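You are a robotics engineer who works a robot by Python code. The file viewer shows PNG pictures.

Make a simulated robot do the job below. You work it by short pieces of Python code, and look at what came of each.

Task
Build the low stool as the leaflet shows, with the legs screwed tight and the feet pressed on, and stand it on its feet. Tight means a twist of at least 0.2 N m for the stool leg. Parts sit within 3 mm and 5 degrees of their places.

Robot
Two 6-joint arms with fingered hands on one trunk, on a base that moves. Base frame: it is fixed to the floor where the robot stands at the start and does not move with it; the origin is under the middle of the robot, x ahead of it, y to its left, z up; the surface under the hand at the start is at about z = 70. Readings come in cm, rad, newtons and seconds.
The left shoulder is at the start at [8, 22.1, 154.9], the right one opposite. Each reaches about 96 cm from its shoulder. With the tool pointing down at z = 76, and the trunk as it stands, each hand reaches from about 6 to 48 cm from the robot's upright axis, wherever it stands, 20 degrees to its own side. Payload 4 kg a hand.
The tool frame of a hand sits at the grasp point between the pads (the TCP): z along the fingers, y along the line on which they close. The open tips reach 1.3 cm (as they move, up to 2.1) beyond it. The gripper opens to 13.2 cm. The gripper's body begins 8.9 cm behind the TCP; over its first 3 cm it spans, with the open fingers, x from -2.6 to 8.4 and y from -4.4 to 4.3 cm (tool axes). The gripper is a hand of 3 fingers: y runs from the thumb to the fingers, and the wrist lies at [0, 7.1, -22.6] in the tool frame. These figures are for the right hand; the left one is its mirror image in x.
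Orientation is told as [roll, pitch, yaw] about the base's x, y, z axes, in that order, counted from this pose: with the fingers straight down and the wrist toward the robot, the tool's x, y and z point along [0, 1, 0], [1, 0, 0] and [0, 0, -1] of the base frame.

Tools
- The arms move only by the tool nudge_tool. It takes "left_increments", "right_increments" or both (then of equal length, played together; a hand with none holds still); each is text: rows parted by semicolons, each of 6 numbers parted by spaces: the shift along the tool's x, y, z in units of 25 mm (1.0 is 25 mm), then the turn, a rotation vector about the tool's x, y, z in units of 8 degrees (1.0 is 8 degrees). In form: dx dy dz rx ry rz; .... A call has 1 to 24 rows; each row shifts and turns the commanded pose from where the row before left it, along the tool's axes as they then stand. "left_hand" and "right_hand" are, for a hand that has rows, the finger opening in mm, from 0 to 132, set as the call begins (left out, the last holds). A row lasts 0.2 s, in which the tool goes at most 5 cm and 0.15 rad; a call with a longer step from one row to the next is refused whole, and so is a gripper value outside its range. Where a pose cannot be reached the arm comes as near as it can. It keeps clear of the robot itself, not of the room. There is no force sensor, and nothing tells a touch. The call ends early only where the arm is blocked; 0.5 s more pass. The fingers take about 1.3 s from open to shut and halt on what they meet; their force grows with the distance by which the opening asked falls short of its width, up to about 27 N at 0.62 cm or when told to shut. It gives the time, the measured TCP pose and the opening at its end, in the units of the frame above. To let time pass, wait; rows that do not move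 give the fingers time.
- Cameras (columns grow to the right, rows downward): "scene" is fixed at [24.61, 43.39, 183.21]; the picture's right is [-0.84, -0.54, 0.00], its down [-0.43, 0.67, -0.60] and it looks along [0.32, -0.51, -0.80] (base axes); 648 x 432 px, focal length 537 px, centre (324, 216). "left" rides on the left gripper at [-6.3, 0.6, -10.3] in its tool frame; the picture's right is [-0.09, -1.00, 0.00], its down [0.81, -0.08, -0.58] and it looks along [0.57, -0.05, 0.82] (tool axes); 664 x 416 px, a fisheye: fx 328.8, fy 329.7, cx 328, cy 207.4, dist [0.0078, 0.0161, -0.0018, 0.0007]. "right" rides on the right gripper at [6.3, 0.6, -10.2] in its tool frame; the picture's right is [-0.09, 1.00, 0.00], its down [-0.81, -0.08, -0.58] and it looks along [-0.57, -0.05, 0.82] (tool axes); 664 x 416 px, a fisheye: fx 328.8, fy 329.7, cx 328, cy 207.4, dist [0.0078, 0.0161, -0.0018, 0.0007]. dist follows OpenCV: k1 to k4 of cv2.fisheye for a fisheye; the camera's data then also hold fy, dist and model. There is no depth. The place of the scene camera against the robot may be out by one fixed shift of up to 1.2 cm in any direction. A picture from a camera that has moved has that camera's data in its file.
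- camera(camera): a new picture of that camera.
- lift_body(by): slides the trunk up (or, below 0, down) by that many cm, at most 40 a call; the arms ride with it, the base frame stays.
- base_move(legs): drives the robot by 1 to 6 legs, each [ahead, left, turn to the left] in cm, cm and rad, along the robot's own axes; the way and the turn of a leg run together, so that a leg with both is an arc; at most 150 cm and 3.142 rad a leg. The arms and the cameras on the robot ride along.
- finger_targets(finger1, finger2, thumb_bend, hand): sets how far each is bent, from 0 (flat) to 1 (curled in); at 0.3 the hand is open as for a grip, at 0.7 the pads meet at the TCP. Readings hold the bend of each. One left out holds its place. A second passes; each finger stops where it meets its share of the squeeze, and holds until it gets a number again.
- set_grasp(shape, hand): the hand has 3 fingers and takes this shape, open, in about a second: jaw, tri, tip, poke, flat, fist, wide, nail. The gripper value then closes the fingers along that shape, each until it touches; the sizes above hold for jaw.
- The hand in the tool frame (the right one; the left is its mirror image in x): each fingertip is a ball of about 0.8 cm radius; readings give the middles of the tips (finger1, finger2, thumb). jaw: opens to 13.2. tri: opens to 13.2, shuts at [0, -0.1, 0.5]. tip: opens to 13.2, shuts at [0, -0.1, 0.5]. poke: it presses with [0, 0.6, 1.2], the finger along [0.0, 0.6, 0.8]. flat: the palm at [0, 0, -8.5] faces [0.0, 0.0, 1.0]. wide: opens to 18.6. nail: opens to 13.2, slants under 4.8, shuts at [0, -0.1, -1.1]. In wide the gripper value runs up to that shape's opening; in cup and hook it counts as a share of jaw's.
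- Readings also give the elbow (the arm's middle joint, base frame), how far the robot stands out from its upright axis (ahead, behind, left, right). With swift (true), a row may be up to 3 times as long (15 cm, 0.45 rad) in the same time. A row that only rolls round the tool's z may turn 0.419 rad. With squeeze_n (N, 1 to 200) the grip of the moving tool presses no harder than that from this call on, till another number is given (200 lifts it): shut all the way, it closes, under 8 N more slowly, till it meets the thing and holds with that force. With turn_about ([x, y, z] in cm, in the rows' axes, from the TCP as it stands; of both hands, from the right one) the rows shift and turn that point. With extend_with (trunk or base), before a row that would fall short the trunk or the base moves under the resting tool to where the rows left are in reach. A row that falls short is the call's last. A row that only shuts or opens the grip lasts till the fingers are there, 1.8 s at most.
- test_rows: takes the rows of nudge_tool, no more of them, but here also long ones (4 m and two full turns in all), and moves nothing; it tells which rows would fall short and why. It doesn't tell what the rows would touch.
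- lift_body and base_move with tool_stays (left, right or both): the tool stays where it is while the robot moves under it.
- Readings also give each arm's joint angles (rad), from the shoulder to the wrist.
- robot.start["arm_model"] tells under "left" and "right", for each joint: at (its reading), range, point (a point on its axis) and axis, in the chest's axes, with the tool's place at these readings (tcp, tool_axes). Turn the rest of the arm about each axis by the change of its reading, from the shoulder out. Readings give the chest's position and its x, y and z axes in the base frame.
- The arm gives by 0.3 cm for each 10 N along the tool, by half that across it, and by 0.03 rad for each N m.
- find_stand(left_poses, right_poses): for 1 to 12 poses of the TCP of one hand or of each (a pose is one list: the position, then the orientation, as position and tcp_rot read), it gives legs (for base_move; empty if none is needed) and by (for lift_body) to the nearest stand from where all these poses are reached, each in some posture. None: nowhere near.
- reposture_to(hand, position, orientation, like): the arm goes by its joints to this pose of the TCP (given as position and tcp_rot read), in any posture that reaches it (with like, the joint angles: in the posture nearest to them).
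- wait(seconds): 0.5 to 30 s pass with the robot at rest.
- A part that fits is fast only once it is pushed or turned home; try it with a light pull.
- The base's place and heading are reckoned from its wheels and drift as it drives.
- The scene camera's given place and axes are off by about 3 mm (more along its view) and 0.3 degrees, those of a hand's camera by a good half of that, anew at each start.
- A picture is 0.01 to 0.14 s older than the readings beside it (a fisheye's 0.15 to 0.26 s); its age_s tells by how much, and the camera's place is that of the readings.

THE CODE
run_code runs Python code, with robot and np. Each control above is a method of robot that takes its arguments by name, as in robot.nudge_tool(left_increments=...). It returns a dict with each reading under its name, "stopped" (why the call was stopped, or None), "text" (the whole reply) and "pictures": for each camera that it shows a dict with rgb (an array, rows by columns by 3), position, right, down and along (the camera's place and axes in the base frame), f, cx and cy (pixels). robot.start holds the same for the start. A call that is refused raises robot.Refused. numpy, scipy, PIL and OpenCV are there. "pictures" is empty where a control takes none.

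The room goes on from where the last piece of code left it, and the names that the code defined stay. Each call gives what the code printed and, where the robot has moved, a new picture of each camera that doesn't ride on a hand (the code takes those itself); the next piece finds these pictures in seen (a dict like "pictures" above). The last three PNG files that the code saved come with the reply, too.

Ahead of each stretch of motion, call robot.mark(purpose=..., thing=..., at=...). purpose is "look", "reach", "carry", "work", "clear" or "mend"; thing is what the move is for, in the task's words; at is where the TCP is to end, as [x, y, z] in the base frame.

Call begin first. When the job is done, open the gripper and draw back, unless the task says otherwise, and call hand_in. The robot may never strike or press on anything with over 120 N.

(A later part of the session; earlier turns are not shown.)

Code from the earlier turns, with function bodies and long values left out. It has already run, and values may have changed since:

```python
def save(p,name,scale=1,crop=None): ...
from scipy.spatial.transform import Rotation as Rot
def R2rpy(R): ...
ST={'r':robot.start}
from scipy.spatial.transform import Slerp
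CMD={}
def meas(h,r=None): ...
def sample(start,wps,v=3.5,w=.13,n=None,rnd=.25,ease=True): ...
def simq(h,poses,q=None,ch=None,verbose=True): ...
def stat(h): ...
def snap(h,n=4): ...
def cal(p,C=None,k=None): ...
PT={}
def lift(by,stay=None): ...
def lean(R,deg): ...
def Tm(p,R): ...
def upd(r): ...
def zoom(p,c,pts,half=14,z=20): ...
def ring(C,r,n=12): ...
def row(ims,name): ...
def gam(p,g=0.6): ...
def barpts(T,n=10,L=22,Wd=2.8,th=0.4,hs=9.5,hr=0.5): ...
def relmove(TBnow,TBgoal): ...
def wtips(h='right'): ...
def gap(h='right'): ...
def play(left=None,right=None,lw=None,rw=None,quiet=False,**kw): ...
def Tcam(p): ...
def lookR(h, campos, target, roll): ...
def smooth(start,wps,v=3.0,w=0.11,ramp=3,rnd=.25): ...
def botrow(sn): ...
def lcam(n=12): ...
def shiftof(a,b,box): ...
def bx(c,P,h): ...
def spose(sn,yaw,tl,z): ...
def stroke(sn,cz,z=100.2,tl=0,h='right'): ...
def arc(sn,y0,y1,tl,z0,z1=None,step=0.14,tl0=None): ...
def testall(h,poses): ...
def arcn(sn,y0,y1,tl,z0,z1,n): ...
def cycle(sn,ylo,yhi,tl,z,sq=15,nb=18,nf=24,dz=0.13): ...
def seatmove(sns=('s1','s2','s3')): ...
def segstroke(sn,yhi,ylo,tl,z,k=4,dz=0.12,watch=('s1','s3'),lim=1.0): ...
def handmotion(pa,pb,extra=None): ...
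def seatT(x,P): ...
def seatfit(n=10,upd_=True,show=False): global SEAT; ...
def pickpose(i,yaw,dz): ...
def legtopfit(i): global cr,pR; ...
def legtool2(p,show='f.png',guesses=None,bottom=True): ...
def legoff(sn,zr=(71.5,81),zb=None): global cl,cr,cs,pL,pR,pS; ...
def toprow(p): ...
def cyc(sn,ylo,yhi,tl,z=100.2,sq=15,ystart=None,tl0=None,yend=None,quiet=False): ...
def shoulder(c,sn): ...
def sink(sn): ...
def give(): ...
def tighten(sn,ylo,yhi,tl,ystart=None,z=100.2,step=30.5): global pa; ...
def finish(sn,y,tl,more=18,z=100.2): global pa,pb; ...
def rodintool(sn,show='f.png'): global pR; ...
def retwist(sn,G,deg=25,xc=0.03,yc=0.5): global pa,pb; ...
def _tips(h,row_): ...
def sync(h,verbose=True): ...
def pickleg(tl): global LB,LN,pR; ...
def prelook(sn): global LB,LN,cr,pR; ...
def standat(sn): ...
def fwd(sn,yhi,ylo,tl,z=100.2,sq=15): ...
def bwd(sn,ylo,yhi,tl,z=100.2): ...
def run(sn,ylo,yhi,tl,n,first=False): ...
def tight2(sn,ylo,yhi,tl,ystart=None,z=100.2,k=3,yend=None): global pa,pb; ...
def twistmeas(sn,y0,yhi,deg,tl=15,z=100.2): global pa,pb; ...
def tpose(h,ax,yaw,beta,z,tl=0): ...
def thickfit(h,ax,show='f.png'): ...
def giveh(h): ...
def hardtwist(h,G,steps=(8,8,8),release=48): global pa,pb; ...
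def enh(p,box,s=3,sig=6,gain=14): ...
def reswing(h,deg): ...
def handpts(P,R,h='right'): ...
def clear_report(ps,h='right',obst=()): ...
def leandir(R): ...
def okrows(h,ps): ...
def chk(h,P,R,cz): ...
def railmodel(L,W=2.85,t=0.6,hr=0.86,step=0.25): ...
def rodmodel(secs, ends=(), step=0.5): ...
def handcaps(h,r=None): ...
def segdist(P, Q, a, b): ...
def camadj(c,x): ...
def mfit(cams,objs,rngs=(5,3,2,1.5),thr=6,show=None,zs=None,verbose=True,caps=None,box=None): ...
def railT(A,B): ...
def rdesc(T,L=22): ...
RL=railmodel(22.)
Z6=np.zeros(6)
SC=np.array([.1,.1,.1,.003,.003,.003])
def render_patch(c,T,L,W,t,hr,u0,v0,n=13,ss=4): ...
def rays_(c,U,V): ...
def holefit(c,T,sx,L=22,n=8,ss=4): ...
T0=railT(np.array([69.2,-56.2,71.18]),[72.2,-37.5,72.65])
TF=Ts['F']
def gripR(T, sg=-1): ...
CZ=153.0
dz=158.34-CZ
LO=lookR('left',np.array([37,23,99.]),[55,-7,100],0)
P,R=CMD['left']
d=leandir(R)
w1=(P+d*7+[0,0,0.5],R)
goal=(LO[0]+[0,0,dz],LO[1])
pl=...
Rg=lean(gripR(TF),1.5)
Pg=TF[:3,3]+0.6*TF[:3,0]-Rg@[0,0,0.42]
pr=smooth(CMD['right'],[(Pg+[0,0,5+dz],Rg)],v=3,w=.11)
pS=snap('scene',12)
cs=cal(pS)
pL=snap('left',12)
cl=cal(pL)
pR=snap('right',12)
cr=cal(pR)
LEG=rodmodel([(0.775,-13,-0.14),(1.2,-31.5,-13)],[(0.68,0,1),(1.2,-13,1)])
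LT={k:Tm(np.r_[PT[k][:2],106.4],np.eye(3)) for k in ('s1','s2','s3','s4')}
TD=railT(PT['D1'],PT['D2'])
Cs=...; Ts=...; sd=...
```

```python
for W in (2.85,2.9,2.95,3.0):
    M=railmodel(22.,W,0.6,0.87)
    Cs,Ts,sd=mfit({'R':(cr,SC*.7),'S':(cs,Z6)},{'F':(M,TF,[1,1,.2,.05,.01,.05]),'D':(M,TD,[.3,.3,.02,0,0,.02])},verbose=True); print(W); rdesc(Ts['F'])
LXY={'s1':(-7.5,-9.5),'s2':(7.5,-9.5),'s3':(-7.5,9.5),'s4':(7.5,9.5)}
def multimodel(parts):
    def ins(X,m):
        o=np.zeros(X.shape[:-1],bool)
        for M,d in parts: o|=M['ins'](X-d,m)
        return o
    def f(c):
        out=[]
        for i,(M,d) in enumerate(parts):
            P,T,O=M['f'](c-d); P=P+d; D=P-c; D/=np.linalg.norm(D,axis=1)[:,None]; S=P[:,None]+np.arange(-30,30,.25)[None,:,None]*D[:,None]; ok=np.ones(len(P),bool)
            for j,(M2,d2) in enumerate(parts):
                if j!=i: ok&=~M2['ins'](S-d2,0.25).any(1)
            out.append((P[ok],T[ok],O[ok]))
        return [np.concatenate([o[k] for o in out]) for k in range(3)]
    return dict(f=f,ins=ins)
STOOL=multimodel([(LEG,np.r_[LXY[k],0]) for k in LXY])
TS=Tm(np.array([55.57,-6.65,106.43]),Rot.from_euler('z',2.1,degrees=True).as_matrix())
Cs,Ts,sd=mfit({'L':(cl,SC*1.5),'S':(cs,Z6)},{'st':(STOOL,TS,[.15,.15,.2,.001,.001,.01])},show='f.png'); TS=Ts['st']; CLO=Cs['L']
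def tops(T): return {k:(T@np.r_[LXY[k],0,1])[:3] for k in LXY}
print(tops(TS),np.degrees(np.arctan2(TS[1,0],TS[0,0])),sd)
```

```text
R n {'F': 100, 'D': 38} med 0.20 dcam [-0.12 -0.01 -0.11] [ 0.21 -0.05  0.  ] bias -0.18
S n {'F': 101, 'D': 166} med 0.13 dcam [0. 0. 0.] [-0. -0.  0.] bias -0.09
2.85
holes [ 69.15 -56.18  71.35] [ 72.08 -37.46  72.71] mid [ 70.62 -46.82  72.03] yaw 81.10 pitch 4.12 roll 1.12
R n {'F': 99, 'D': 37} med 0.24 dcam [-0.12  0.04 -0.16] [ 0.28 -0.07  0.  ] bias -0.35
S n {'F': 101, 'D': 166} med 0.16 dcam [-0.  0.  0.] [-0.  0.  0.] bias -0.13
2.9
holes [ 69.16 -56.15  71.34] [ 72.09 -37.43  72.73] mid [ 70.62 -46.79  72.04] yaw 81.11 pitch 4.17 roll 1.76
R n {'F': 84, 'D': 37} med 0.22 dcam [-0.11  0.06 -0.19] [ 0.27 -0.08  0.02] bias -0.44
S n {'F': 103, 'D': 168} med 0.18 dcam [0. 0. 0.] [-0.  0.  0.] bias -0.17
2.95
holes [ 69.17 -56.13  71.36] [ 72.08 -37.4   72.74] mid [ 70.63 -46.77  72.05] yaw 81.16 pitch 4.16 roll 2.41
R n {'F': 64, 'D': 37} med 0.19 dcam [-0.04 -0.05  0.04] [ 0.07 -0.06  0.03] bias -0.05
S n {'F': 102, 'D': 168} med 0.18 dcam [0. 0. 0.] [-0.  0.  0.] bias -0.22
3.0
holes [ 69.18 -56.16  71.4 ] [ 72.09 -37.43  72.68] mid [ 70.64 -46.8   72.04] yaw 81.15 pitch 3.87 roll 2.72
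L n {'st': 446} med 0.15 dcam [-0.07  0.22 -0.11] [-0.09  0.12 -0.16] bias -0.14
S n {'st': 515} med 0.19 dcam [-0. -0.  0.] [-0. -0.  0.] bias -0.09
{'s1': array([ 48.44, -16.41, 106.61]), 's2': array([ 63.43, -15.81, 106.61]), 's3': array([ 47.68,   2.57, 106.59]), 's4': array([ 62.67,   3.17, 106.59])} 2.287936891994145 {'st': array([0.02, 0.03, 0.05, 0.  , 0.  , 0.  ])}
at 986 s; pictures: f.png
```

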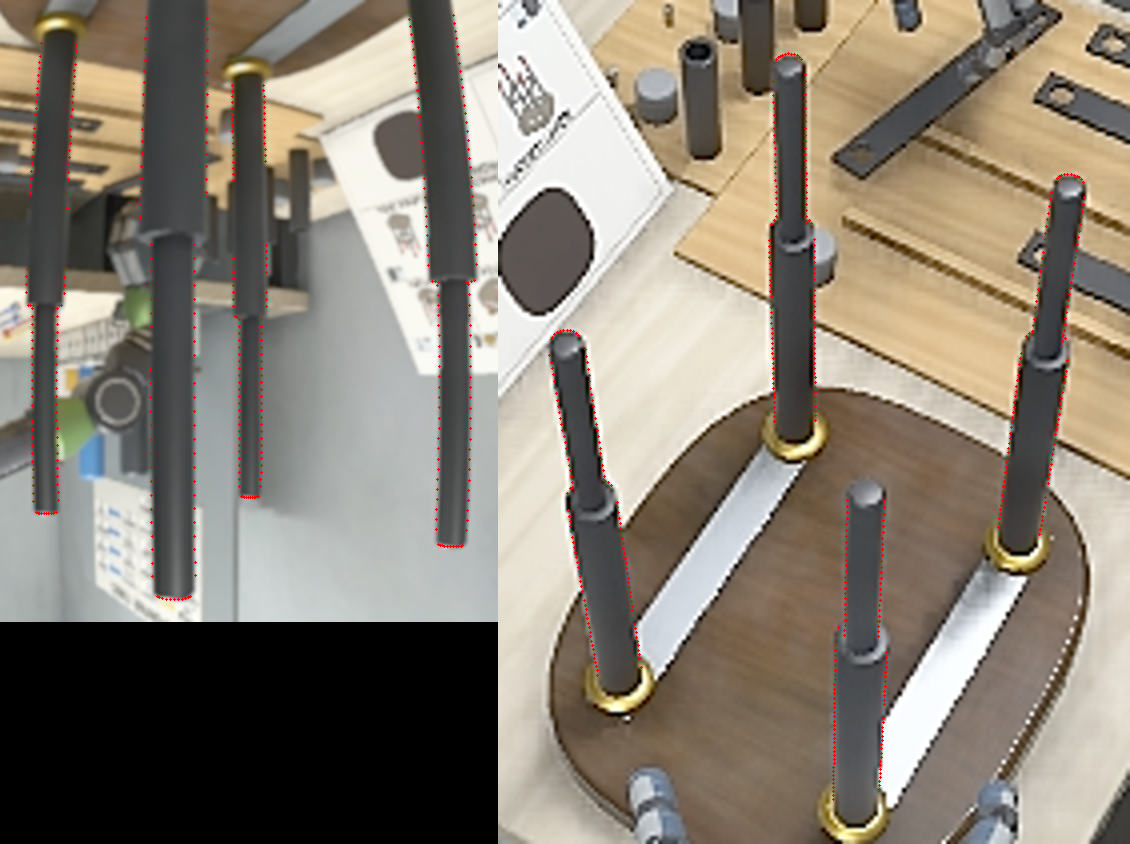

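```python
RL=railmodel(22.,2.82,0.6,0.86); RS=railmodel(18.,2.82,0.6,0.86)
def nomT(T,cadj,cnom): return Tcam(cnom)@np.linalg.inv(Tcam(cadj))@T
Cs,Ts,sd=mfit({'R':(cr,SC*.7),'S':(cs,Z6)},{'F':(RL,TF,[1,1,.2,.01,.01,.05]),'D':(RL,TD,[.3,.3,.02,0,0,.02])},verbose=False)
TF=nomT(Ts['F'],Cs['R'],cr); rdesc(TF)
TF=railT((TF@[-9.5,0,0,1])[:3],(TF@[9.5,0,0,1])[:3])
Rg=lean(gripR(TF),1.5); Pg=TF[:3,3]+0.6*TF[:3,0]-Rg@[0,0,0.44]; print(Pg)
ps=sample(CMD['right'],[(Pg+[0,0,0.0],Rg)],v=1.3); print(okrows('right',ps))
play(right=ps+[ps[-1]],squeeze_n=18); upd(robot.wait(seconds=0.5)); stat('right')
print((np.linalg.inv(TF)@np.c_[wtips(),np.ones(3)].T).T[:,:3])
pR=snap('right',8); cr=cal(pR)
Cs,Ts,sd=mfit({'R':(cr,Z6)},{'F':(RL,TF,[.3,.3,.2,.01,.005,.01])},show='g.png'); rdesc(Ts['F'])
print((np.linalg.inv(Ts['F'])@np.c_[wtips(),np.ones(3)].T).T[:,:3]); save(gam(pR,.7),'r.png',2)
```

```text
holes [ 69.05 -56.06  71.33] [ 71.98 -37.34  72.74] mid [ 70.51 -46.7   72.03] yaw 81.11 pitch 4.24 roll 0.73
[ 70.61 -46.14  72.52]
True
right t=987.7 [ 70.66 -46.08  72.39] [ -4.07  -1.43 171.49] w 4.59 | meas-cmd [ 0.05  0.06 -0.13] [-0.18 -0.04  0.27] chest [20.03, -24.4, 153.07]
right t=988.2 [ 70.66 -46.09  72.39] [ -4.07  -1.43 171.49] w 4.59 | meas-cmd [ 0.05  0.05 -0.13] [-0.18 -0.04  0.27] chest [20.04, -24.4, 153.07]
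[[-0.52  3.18 -0.06]
 [ 1.88  3.14 -0.09]
 [ 0.59 -3.22 -0.15]]
R n {'F': 89} med 0.17 dcam [0. 0. 0.] [ 0. -0. -0.] bias -0.48
holes [ 69.1  -56.22  71.19] [ 72.   -37.52  72.91] mid [ 70.55 -46.87  72.05] yaw 81.18 pitch 5.19 roll 0.90
[[-0.36  3.25 -0.14]
 [ 2.04  3.2  -0.2 ]
 [ 0.74 -3.16 -0.14]]
at 988 s; pictures: scene, g.png, r.png
```

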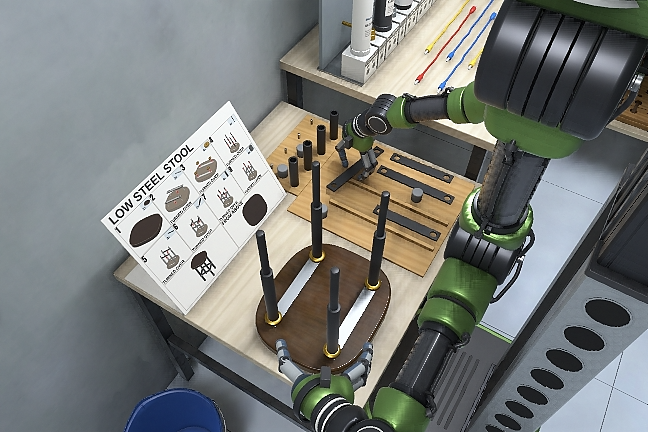

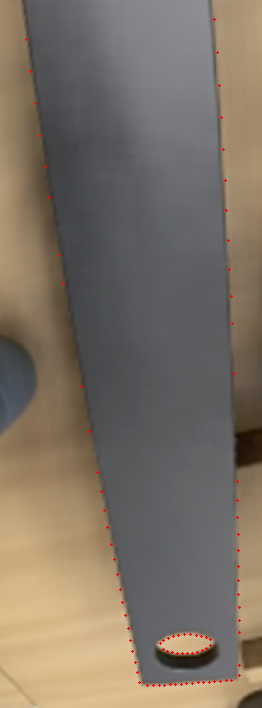

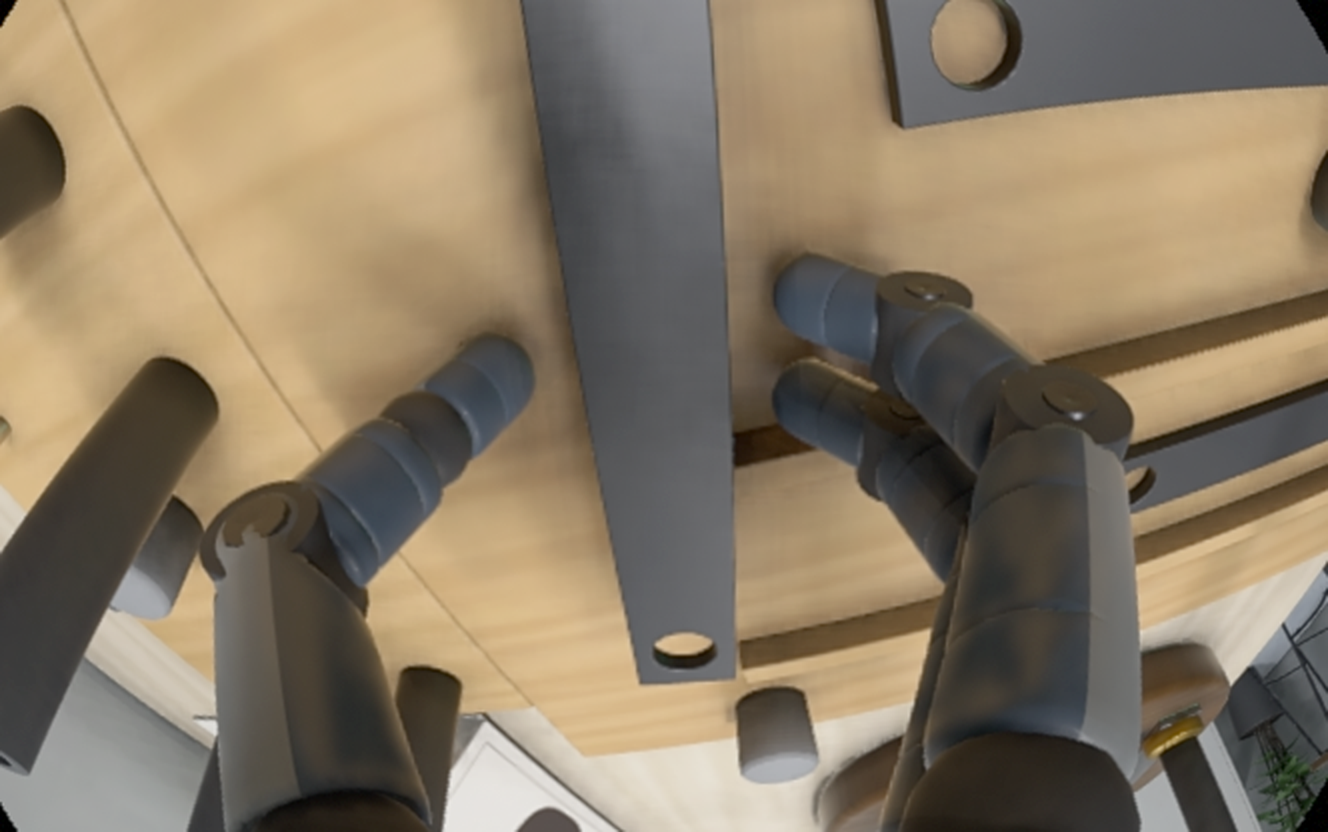

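```python
g=CMD['right']; play(right=[g]*2,rw=0,squeeze_n=18); print(ST['r']['right_fingertips'],gap())
robot.mark(purpose='carry',thing='long rail',at=[63.0,-5.7,94.3])
if 4.0<gap()<4.6:
    ps=sample(g,[(g[0]+[0,0,2.0],g[1])],v=0.6); play(right=ps+[ps[-1]]); upd(robot.wait(seconds=0.5)); print(ST['r']['right_fingertips'],gap())
pR=snap('right',8); cr=cal(pR); pS=snap('scene',8); cs=cal(pS)
T0=TF.copy(); T0[2,3]+=2
Cs,Ts,sd=mfit({'R':(cr,Z6),'S':(cs,SC*[1,1,1,0,0,0])},{'F':(RL,T0,[.3,.3,.3,.05,.03,.02])},show='g.png',rngs=(8,5,3,2,1.5)); rdesc(Ts['F'])
print((np.linalg.inv(Ts['F'])@np.c_[wtips(),np.ones(3)].T).T[:,:3]); save(gam(pR,.7),'r.png',2)
```

```text
right t=990.3 [ 70.66 -46.09  72.35] [ -3.95  -1.6  171.43] w 2.47 | meas-cmd [ 0.05  0.05 -0.17] [-0.27  0.15  0.21] chest [20.06, -24.41, 153.07]
[[1.13, 1.98, 0.51], [-1.22, 1.99, 0.47], [-0.01, -1.93, 0.28]] 3.920628138449246
R n {'F': 8} med 0.42 dcam [ 0. -0.  0.] [-0.  0.  0.] bias 0.09
S n {'F': 67} med 0.14 dcam [-0.7  -0.17  0.  ] [ 0. -0. -0.] bias -0.15
holes [ 68.86 -56.55  72.78] [ 71.91 -37.84  74.09] mid [ 70.39 -47.2   73.44] yaw 80.74 pitch 3.96 roll 1.02
[[-0.09  1.86 -1.65]
 [ 2.26  1.89 -1.61]
 [ 1.09 -2.04 -1.46]]
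at 990 s; pictures: scene, g.png, r.png
```

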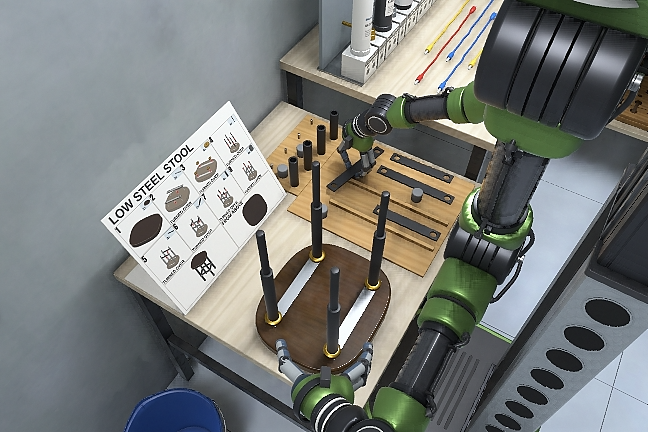

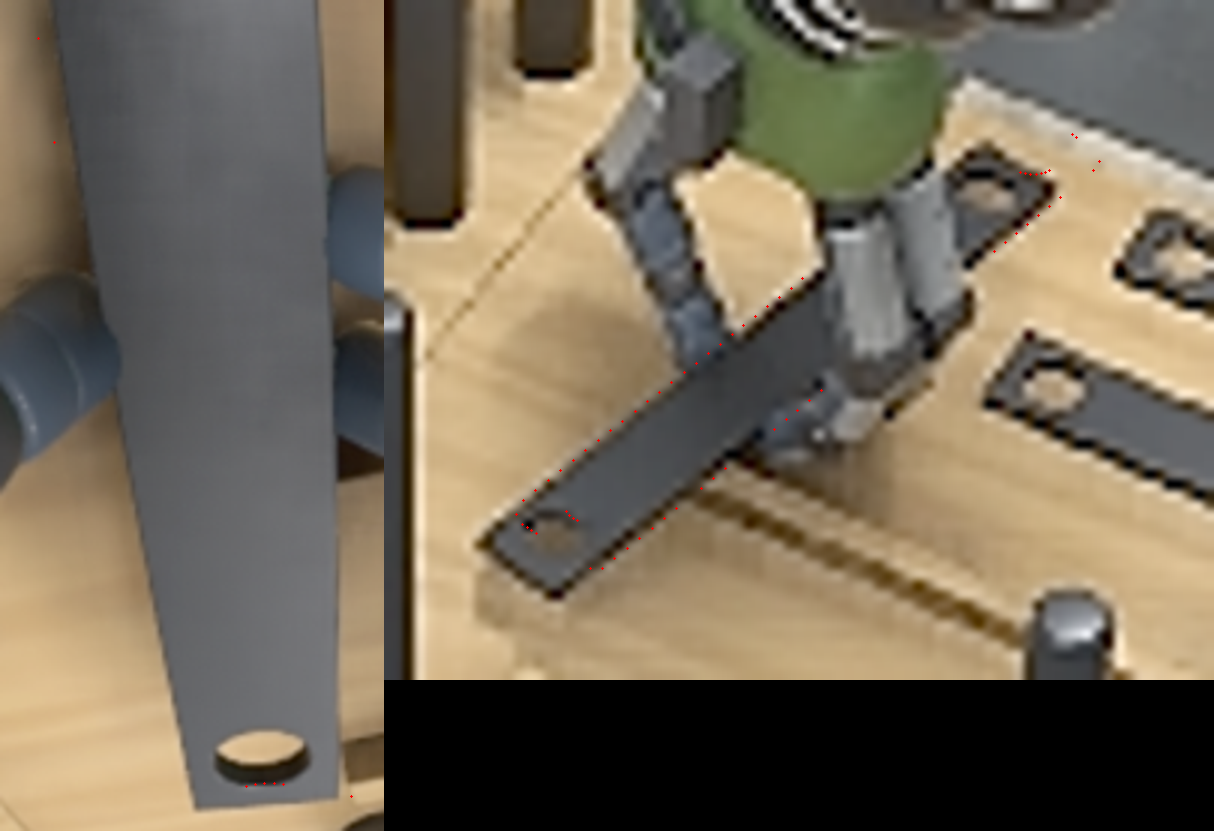

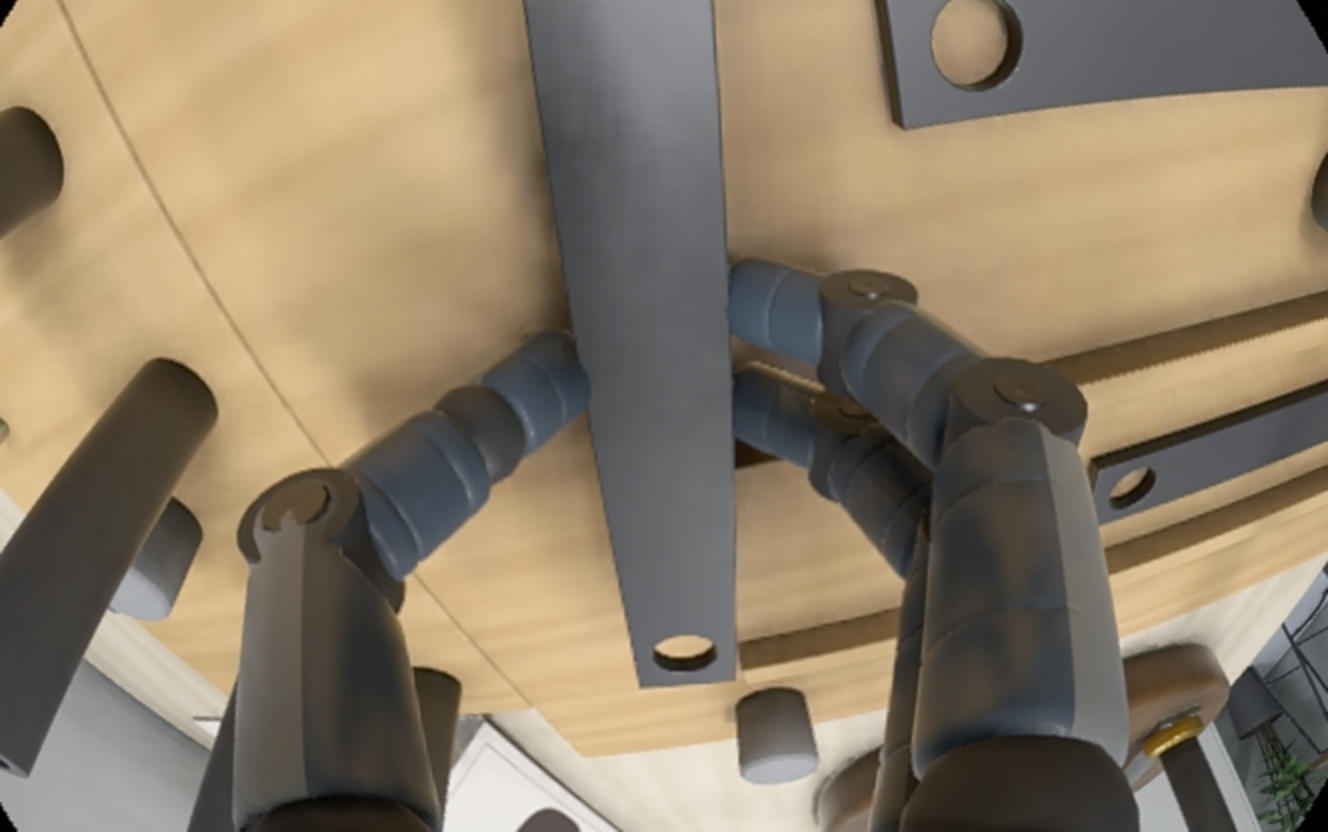

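```python
g=CMD['right']
ps=sample(g,[(g[0]+[0,0,2.5],g[1])],v=0.7); play(right=ps+[ps[-1]]); upd(robot.wait(seconds=0.5)); print(ST['r']['right_fingertips'],gap())
pR=snap('right',8); cr=cal(pR); pS=snap('scene',8); cs=cal(pS)
T0=TF.copy(); T0[2,3]+=2.4
Cs,Ts,sd=mfit({'R':(cr,Z6),'S':(cs,SC*[1,1,1,0,0,0])},{'F':(RL,T0,[.3,.3,.3,.05,.03,.02])},show='g.png',rngs=(8,5,3,2,1.5)); rdesc(Ts['F'])
print((np.linalg.inv(Ts['F'])@np.c_[wtips(),np.ones(3)].T).T[:,:3]); save(gam(pR,.7),'r.png',2)
```

```text
right t=991.8 [ 70.65 -46.08  75.08] [ -4.07  -1.6  171.43] w 2.47 | meas-cmd [0.04 0.06 0.06] [-0.15  0.13  0.21] chest [20.06, -24.42, 153.07]
[[1.13, 1.98, 0.51], [-1.22, 1.99, 0.47], [-0.01, -1.93, 0.28]] 3.920628138449246
R n {'F': 82} med 0.21 dcam [-0.  0.  0.] [ 0.  0. -0.] bias -0.41
S n {'F': 122} med 0.18 dcam [0.19 0.03 0.05] [-0.  0.  0.] bias -0.09
holes [ 68.84 -56.18  73.66] [ 71.82 -37.53  75.74] mid [ 70.33 -46.86  74.7 ] yaw 80.94 pitch 6.28 roll -0.71
[[-0.31  1.78 -0.09]
 [ 2.04  1.81 -0.14]
 [ 0.86 -2.12 -0.06]]
at 992 s; pictures: scene, g.png, r.png
```

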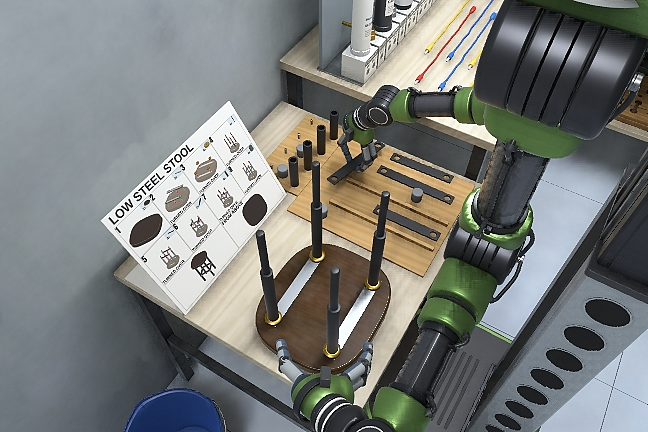

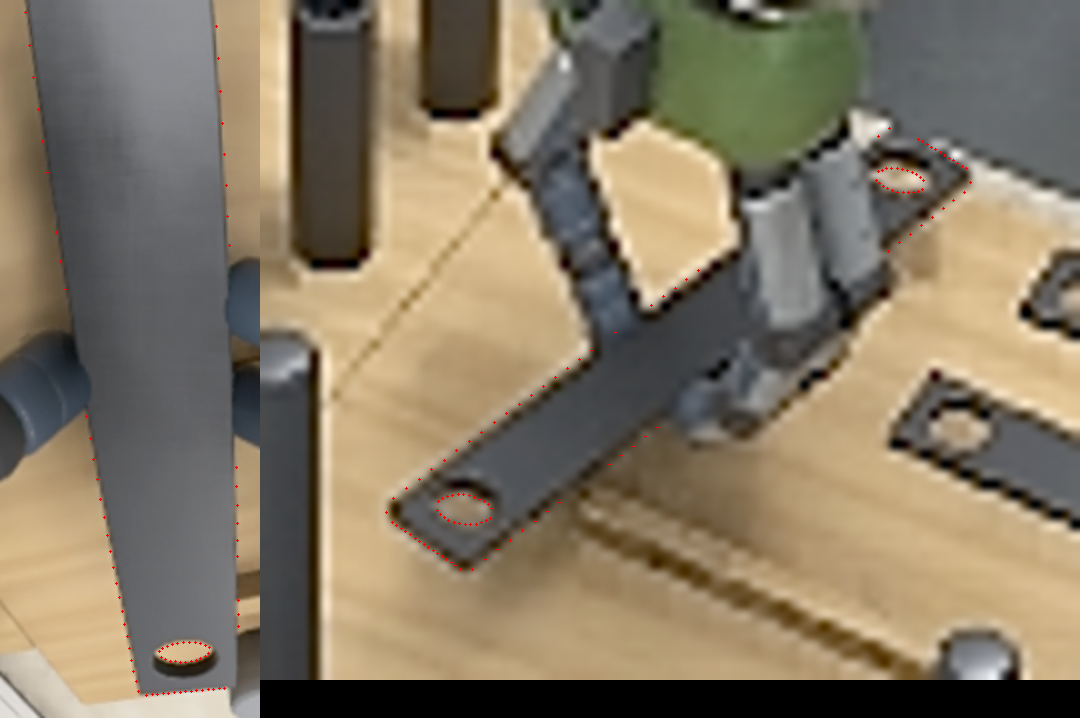

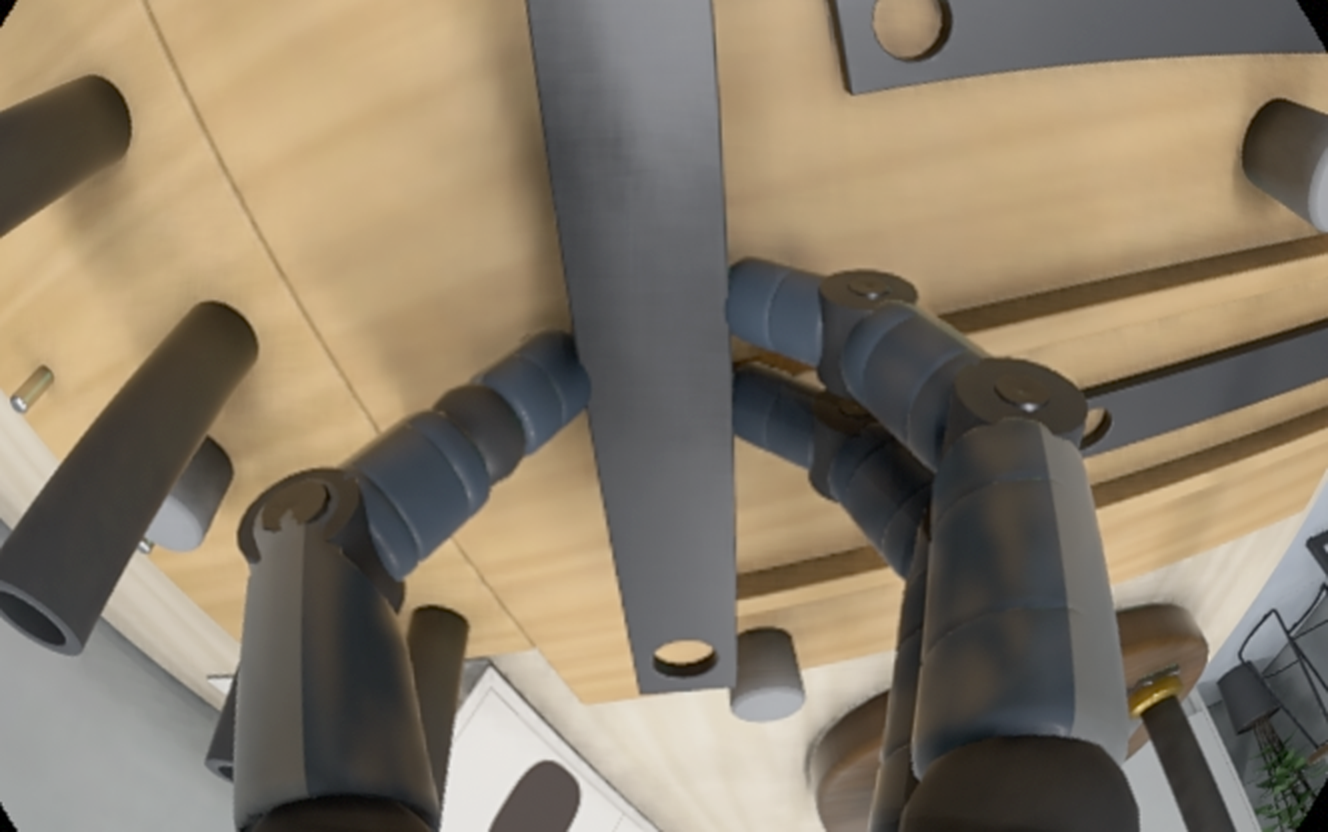

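```python
Br=np.linalg.inv(Tm(*meas('right')))@Ts['F']; print(Br)
def railgoal(a,b,h,TS_=None):
    t=tops(TS if TS_ is None else TS_); return railT(t[a]+[0,0,h],t[b]+[0,0,h])
def toolat(T): M=T@np.linalg.inv(Br); return (M[:3,3],M[:3,:3])
G=toolat(railgoal('s2','s4',1.8)); print(G[0],np.degrees(R2rpy(G[1])))
g=CMD['right']; Rm=Slerp([0,1],Rot.from_matrix([g[1],G[1]]))(0.8).as_matrix()
ps=smooth(g,[(np.array([68.5,-36,104.]),Rm),(np.array([66,-25,112.]),G[1]),(G[0]+[0,-4,2],G[1]),G],v=2.8,w=.08,ramp=4,rnd=.4)
print(len(ps)); simq('right',ps)
def railclear(ps,L=22):
    best=9e9
    for P,R in ps:
        X=barpts(Tm(P,R)@Br,L=L,th=.6)[[0,1,2,3,14,15,16,17]]; X=np.concatenate([X[:4]+t*(X[4:]-X[:4]) for t in np.linspace(0,1,23)]); X=np.r_[X,handpts(P,R)]
        for k,t in tops(TS).items(): best=min(best,np.hypot(np.clip(np.hypot(*(X[:,:2]-t[:2]).T)-.8,0,None),np.clip(X[:,2]-t[2],0,None)).min())
    return best
print('clear',railclear(ps[:-5]),railclear(ps))
if okrows('right',ps) and railclear(ps)>1.2:
    play(right=ps); upd(robot.wait(seconds=0.5)); print(ST['r']['right_fingertips'],gap())
def railfit(M,n=8,show='g.png',Tg=None,box=None,wide=False):
    global pR,pL,pS,cr,cl,cs,Br,TR,TSn
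    pR=snap('right',n); cr=cal(pR); pS=snap('scene',n); cs=cal(pS); pL=snap('left',n); cl=cal(pL); Tt=Tm(*meas('right'))
    Cs,Ts,sd=mfit({'R':(cr,SC*1.3),'L':(cl,SC*1.5),'S':(cs,Z6)},{'st':(STOOL,TS,[.1,.1,.1,.001,.001,.005]),'F':(M,Tt@Br if Tg is None else Tg,[.3,.3,.3,.05,.04,.02])},show=show,rngs=(8,5,3,2,1.5) if wide else (4,2.5,1.5,1.5),box=box)
    TR,TSn=Ts['F'],Ts['st']; Br=np.linalg.inv(Tt)@TR; return Cs,sd
def railerr(a,b,L=22):
    t=tops(TSn); A=(TR@[-(L/2-1.5),0,-.3,1])[:3]; B=(TR@[L/2-1.5,0,-.3,1])[:3]
    print(a,A-t[a],b,B-t[b],'roll %.1f'%np.degrees(np.arcsin(TR[2,1])),'tips',(np.linalg.inv(TR)@np.c_[wtips(),np.ones(3)].T).T[:,:3].ravel())
Cs,sd=railfit(RL,wide=True); railerr('s2','s4'); print(sd); save(gam(pR,.7),'r.png',2); save(gam(pL,.7),'l.png',2)
```

```text
[[-1.   -0.01  0.04  0.83]
 [-0.01  1.    0.04  0.2 ]
 [-0.04  0.04 -1.    0.34]
 [ 0.    0.    0.    1.  ]]
[ 63.22  -5.47 108.7 ] [   2.27   -2.37 -177.4 ]
28
right 28 rows; err 0.00 margin (0.091, 'row', 0, 'joint', 5) max dq 0.11 q [-0.96  0.41  1.61 -0.52 -1.6  -2.37]
clear 3.074555772344331 1.6491064456348294
right t=999.7 [ 62.92  -5.28 108.76] [   2.23   -2.29 -177.62] w 2.44 | meas-cmd [-0.3   0.19  0.06] [ 0.04 -0.07 -0.22] chest [20.05, -24.27, 152.96]
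[[1.13, 1.98, 0.51], [-1.19, 1.95, 0.52], [0.05, -1.93, 0.41]] 3.896415018962944
R n {'st': 2, 'F': 89} med 0.24 dcam [0.01 0.4  0.05] [ 0.66 -0.15 -0.21] bias -0.46
L n {'st': 464, 'F': 101} med 0.16 dcam [-0.05  0.19 -0.18] [-0.03  0.1  -0.11] bias -0.23
S n {'st': 474, 'F': 75} med 0.20 dcam [ 0. -0.  0.] [0. 0. 0.] bias -0.10
s2 [0.1  0.31 1.39] s4 [0.08 0.3  1.85] roll -0.4 tips [-0.43  2.18 -0.12  1.89  2.15 -0.28  0.65 -1.73 -0.27]
{'st': array([0.02, 0.03, 0.04, 0.  , 0.  , 0.  ]), 'F': array([0.03, 0.02, 0.04, 0.  , 0.  , 0.  ])}
at 1000 s; pictures: scene, g.png, r.png, l.png
```

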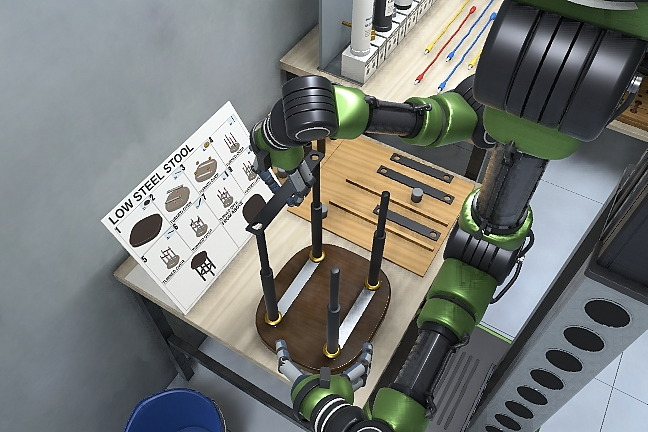

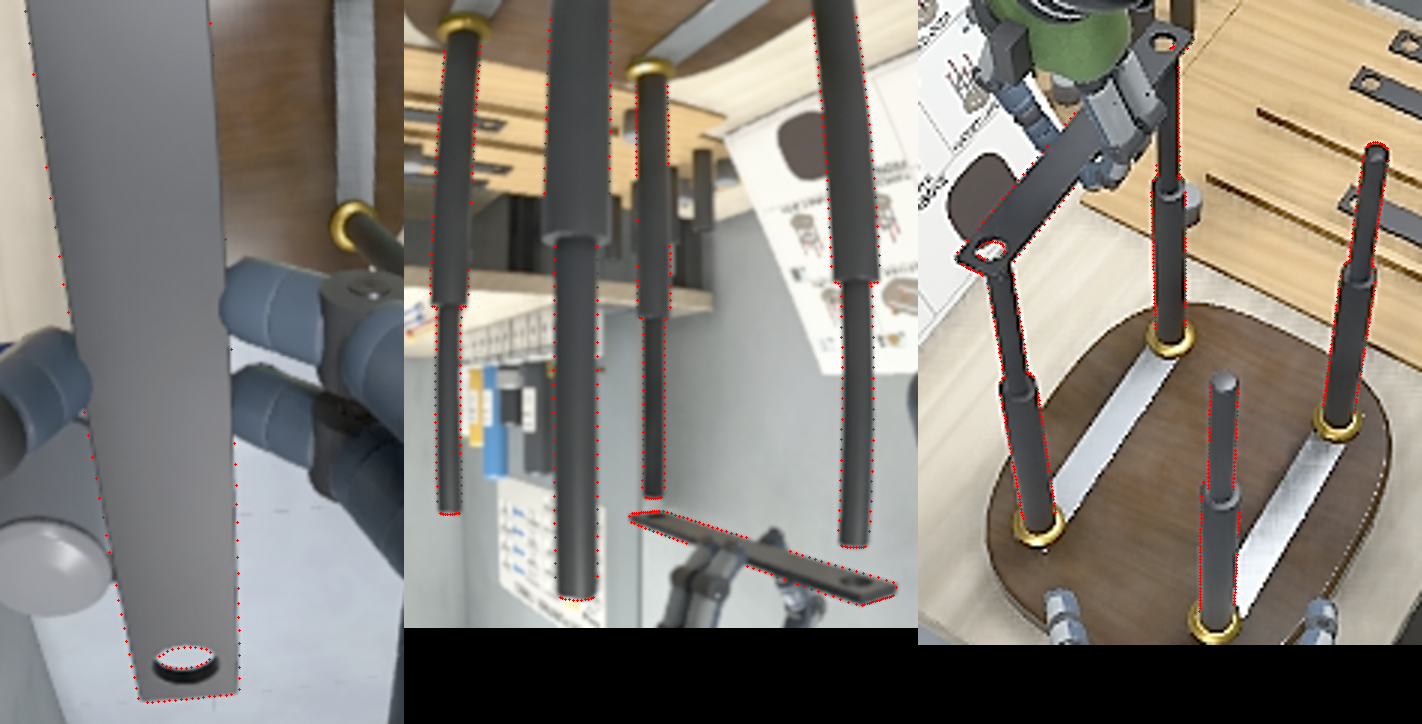

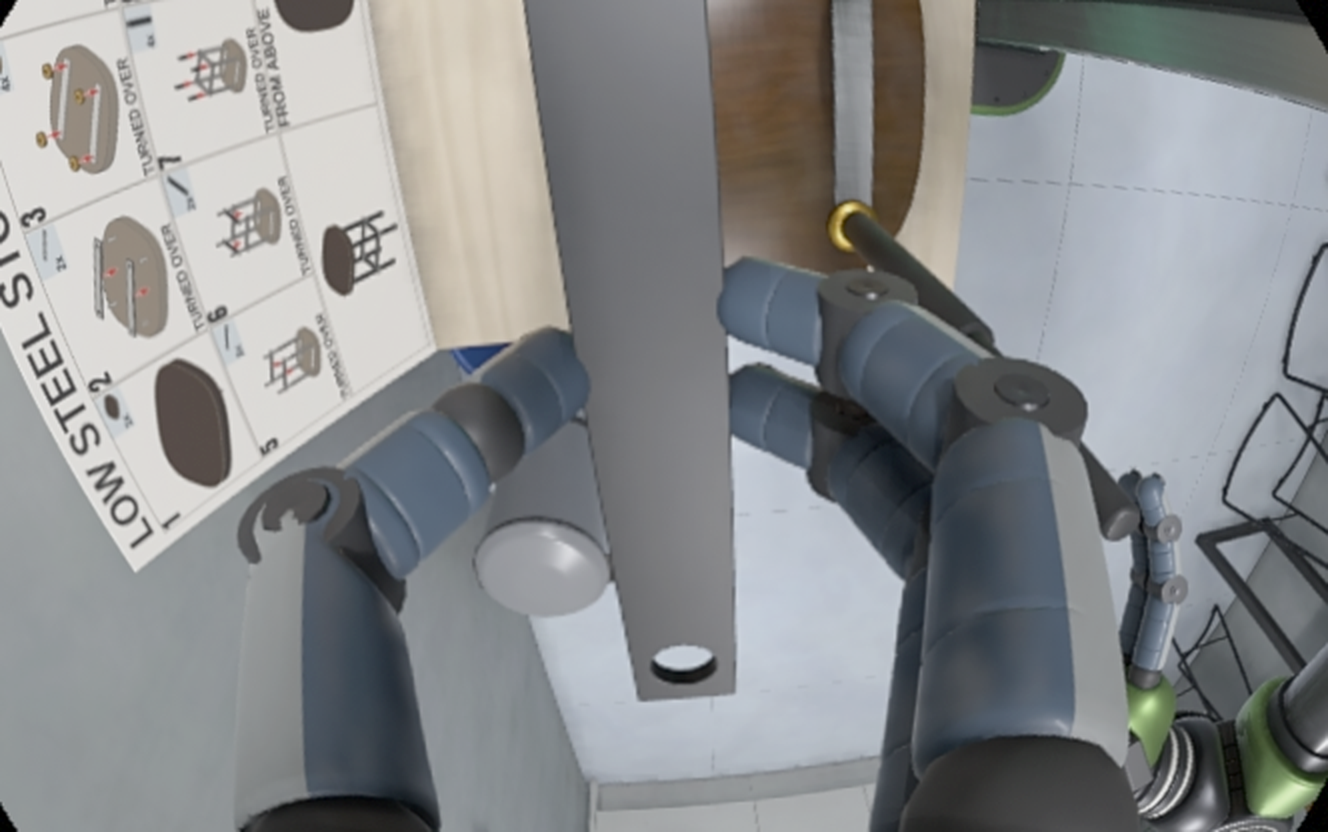

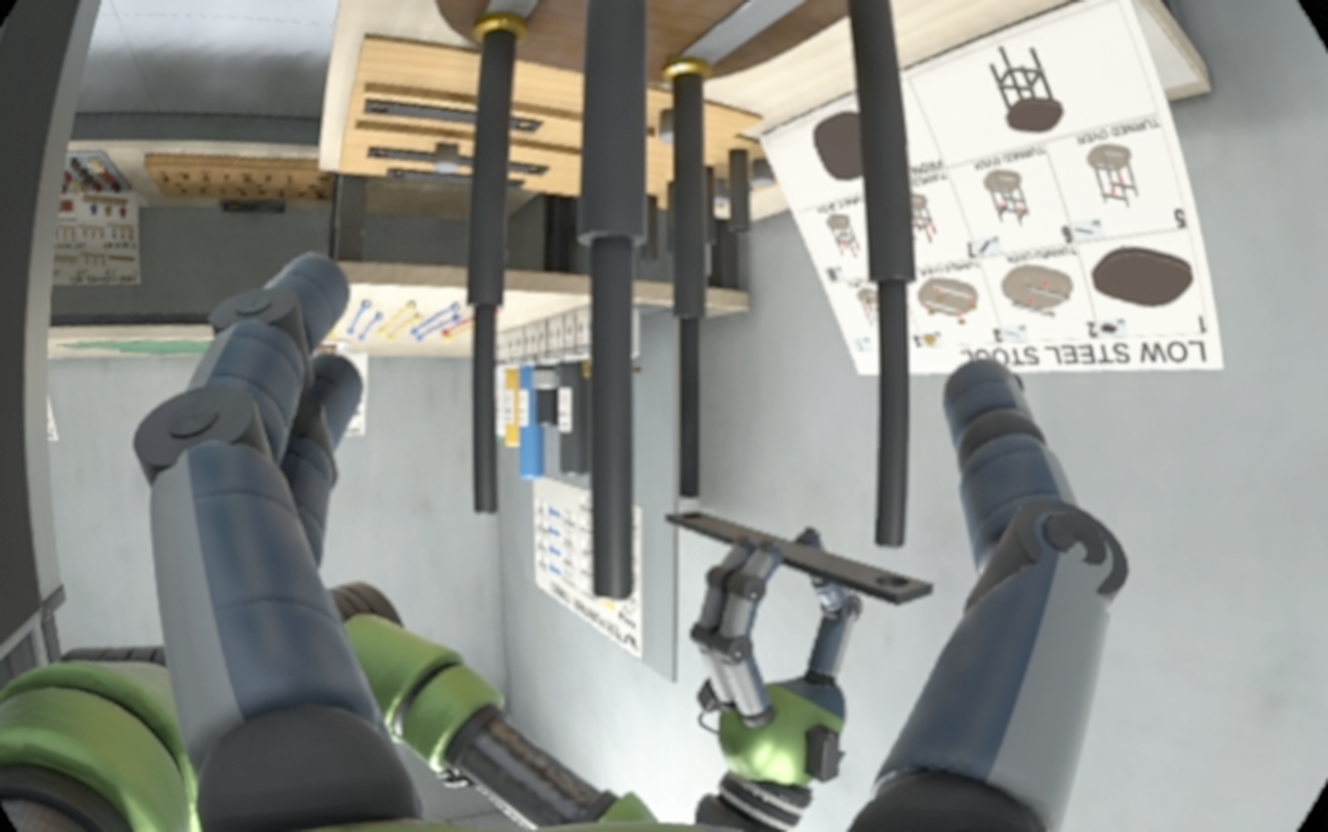

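```python
def railmove(a,b,h,v=0.5,gain=1.0,rollfix=True,dxy=(0,0),dry=False,pitch=0):
    # bottom of the rail to h over the leg tops
    Tg=railgoal(a,b,h+0.3,TSn); Tg[:2,3]+=dxy; Tg[:3,:3]=Tg[:3,:3]@Rot.from_euler('y',-pitch,degrees=True).as_matrix()
    G=relmove(TR,Tg); ps=sample(CMD['right'],[G],v=v,w=0.03)
    if not dry: play(right=ps+[ps[-1]]); upd(robot.wait(seconds=0.5))
    return ps
def railzoom(Cs,a,b,L=22,name='z.png'):
    t=tops(TSn); ims=[]
    for k,hf,z in (('L',22,10),('S',15,14)):
        for leg,sx in ((a,-1),(b,1)):
            Hc=(TR@[sx*(L/2-1.5),0,-.3 if k=='L' else .3,1])[:3]
            ims.append(zoom(gam(Cs[k],.6),Cs[k],[Hc]+ring(Hc,.86,12)+[t[leg]],hf,z))
    row(ims,name)
railmove('s2','s4',0.45)
Cs,sd=railfit(RL,n=12); railerr('s2','s4'); railzoom(Cs,'s2','s4')
```

```text
right t=1001.8 [ 63.14  -5.61 107.43] [   3.78   -2.86 -177.62] w 2.44 | meas-cmd [ 0.01  0.15 -0.08] [-0.11  0.06 -0.09] chest [20.05, -24.27, 152.96]
R n {'st': 6, 'F': 24} med 0.13 dcam [0.18 0.23 0.07] [-0.2  -0.32 -0.17] bias 0.14
L n {'st': 439, 'F': 83} med 0.13 dcam [-0.05  0.15 -0.19] [-0.11  0.11 -0.13] bias -0.22
S n {'st': 466, 'F': 62} med 0.20 dcam [-0. -0.  0.] [ 0. -0.  0.] bias -0.10
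s2 [ 0.07 -0.02  0.38] s4 [ 0.09 -0.02  0.35] roll 0.3 tips [-0.44  1.97 -0.2   1.88  1.95 -0.36  0.65 -1.94 -0.34]
at 1002 s; pictures: scene, g.png, z.png
```

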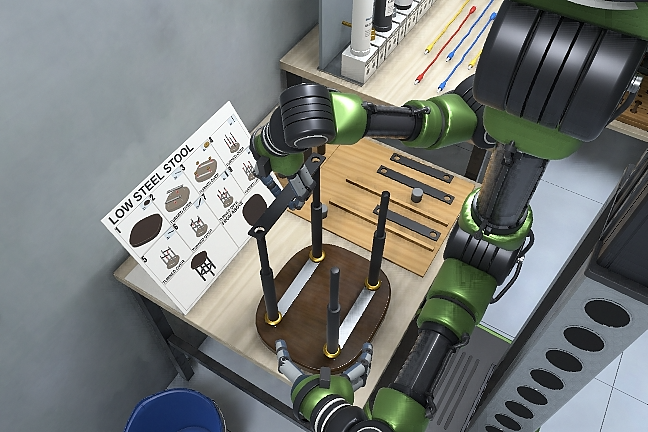

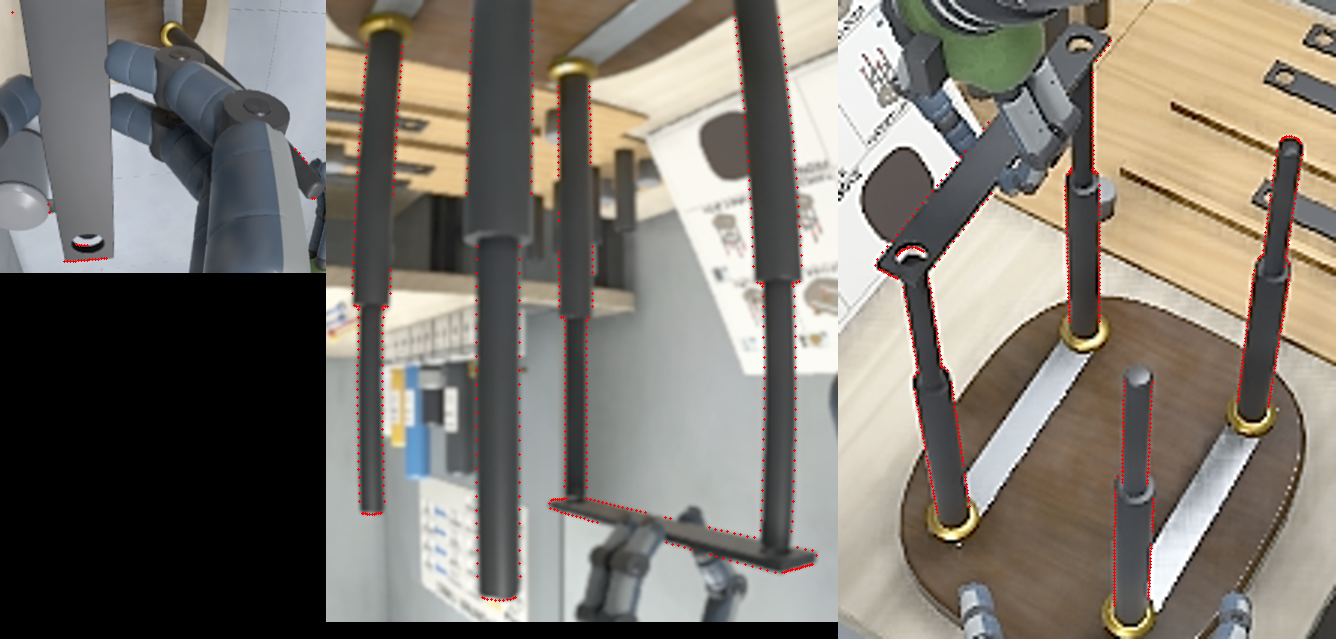

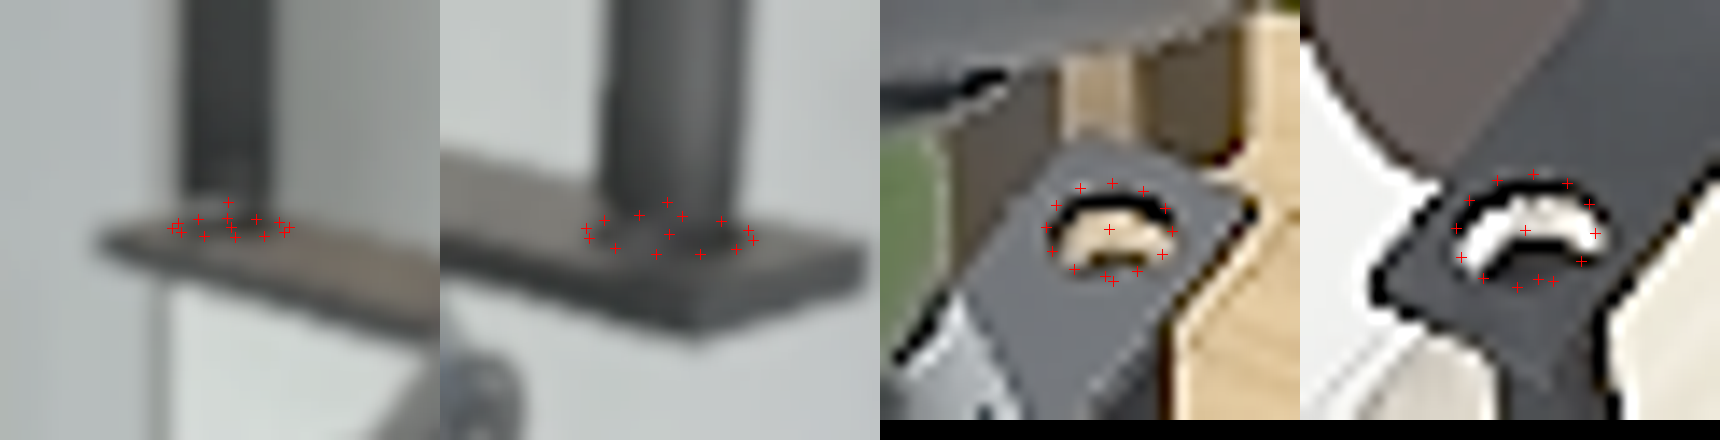

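```python
g=CMD['right']; ps=sample(g,[(g[0]+[-0.07,0.02,-0.3],g[1]),(g[0]+[-0.07,0.02,-1.25],g[1])],v=0.3,rnd=0,ease=False); play(right=ps+[ps[-1]]); upd(robot.wait(seconds=0.5)); print(ST['r']['right_fingertips'],gap())
Cs,sd=railfit(RL,n=8,wide=True); railerr('s2','s4'); railzoom(Cs,'s2','s4'); save(gam(pR,.7),'r.png',1.5)
```

```text
right t=1003.9 [ 63.12  -5.7  106.12] [   3.78   -2.86 -177.62] w 2.44 | meas-cmd [ 0.06  0.04 -0.14] [-0.11  0.06 -0.09] chest [20.05, -24.27, 152.96]
[[1.13, 1.98, 0.51], [-1.19, 1.95, 0.52], [0.05, -1.93, 0.41]] 3.896415018962944
R n {'st': 10, 'F': 66} med 0.20 dcam [0.31 0.17 0.01] [ 0.04 -1.21 -1.06] bias -0.55
L n {'st': 432, 'F': 61} med 0.17 dcam [-0.03  0.14 -0.19] [-0.08  0.09 -0.15] bias -0.22
S n {'st': 453, 'F': 47} med 0.20 dcam [ 0. -0.  0.] [ 0. -0.  0.] bias -0.11
s2 [ 0.08 -0.02 -0.89] s4 [ 0.06 -0.02 -0.93] roll 0.3 tips [-0.55  1.93 -0.19  1.77  1.91 -0.35  0.53 -1.97 -0.34]
at 1004 s; pictures: scene, g.png, z.png, r.png
```

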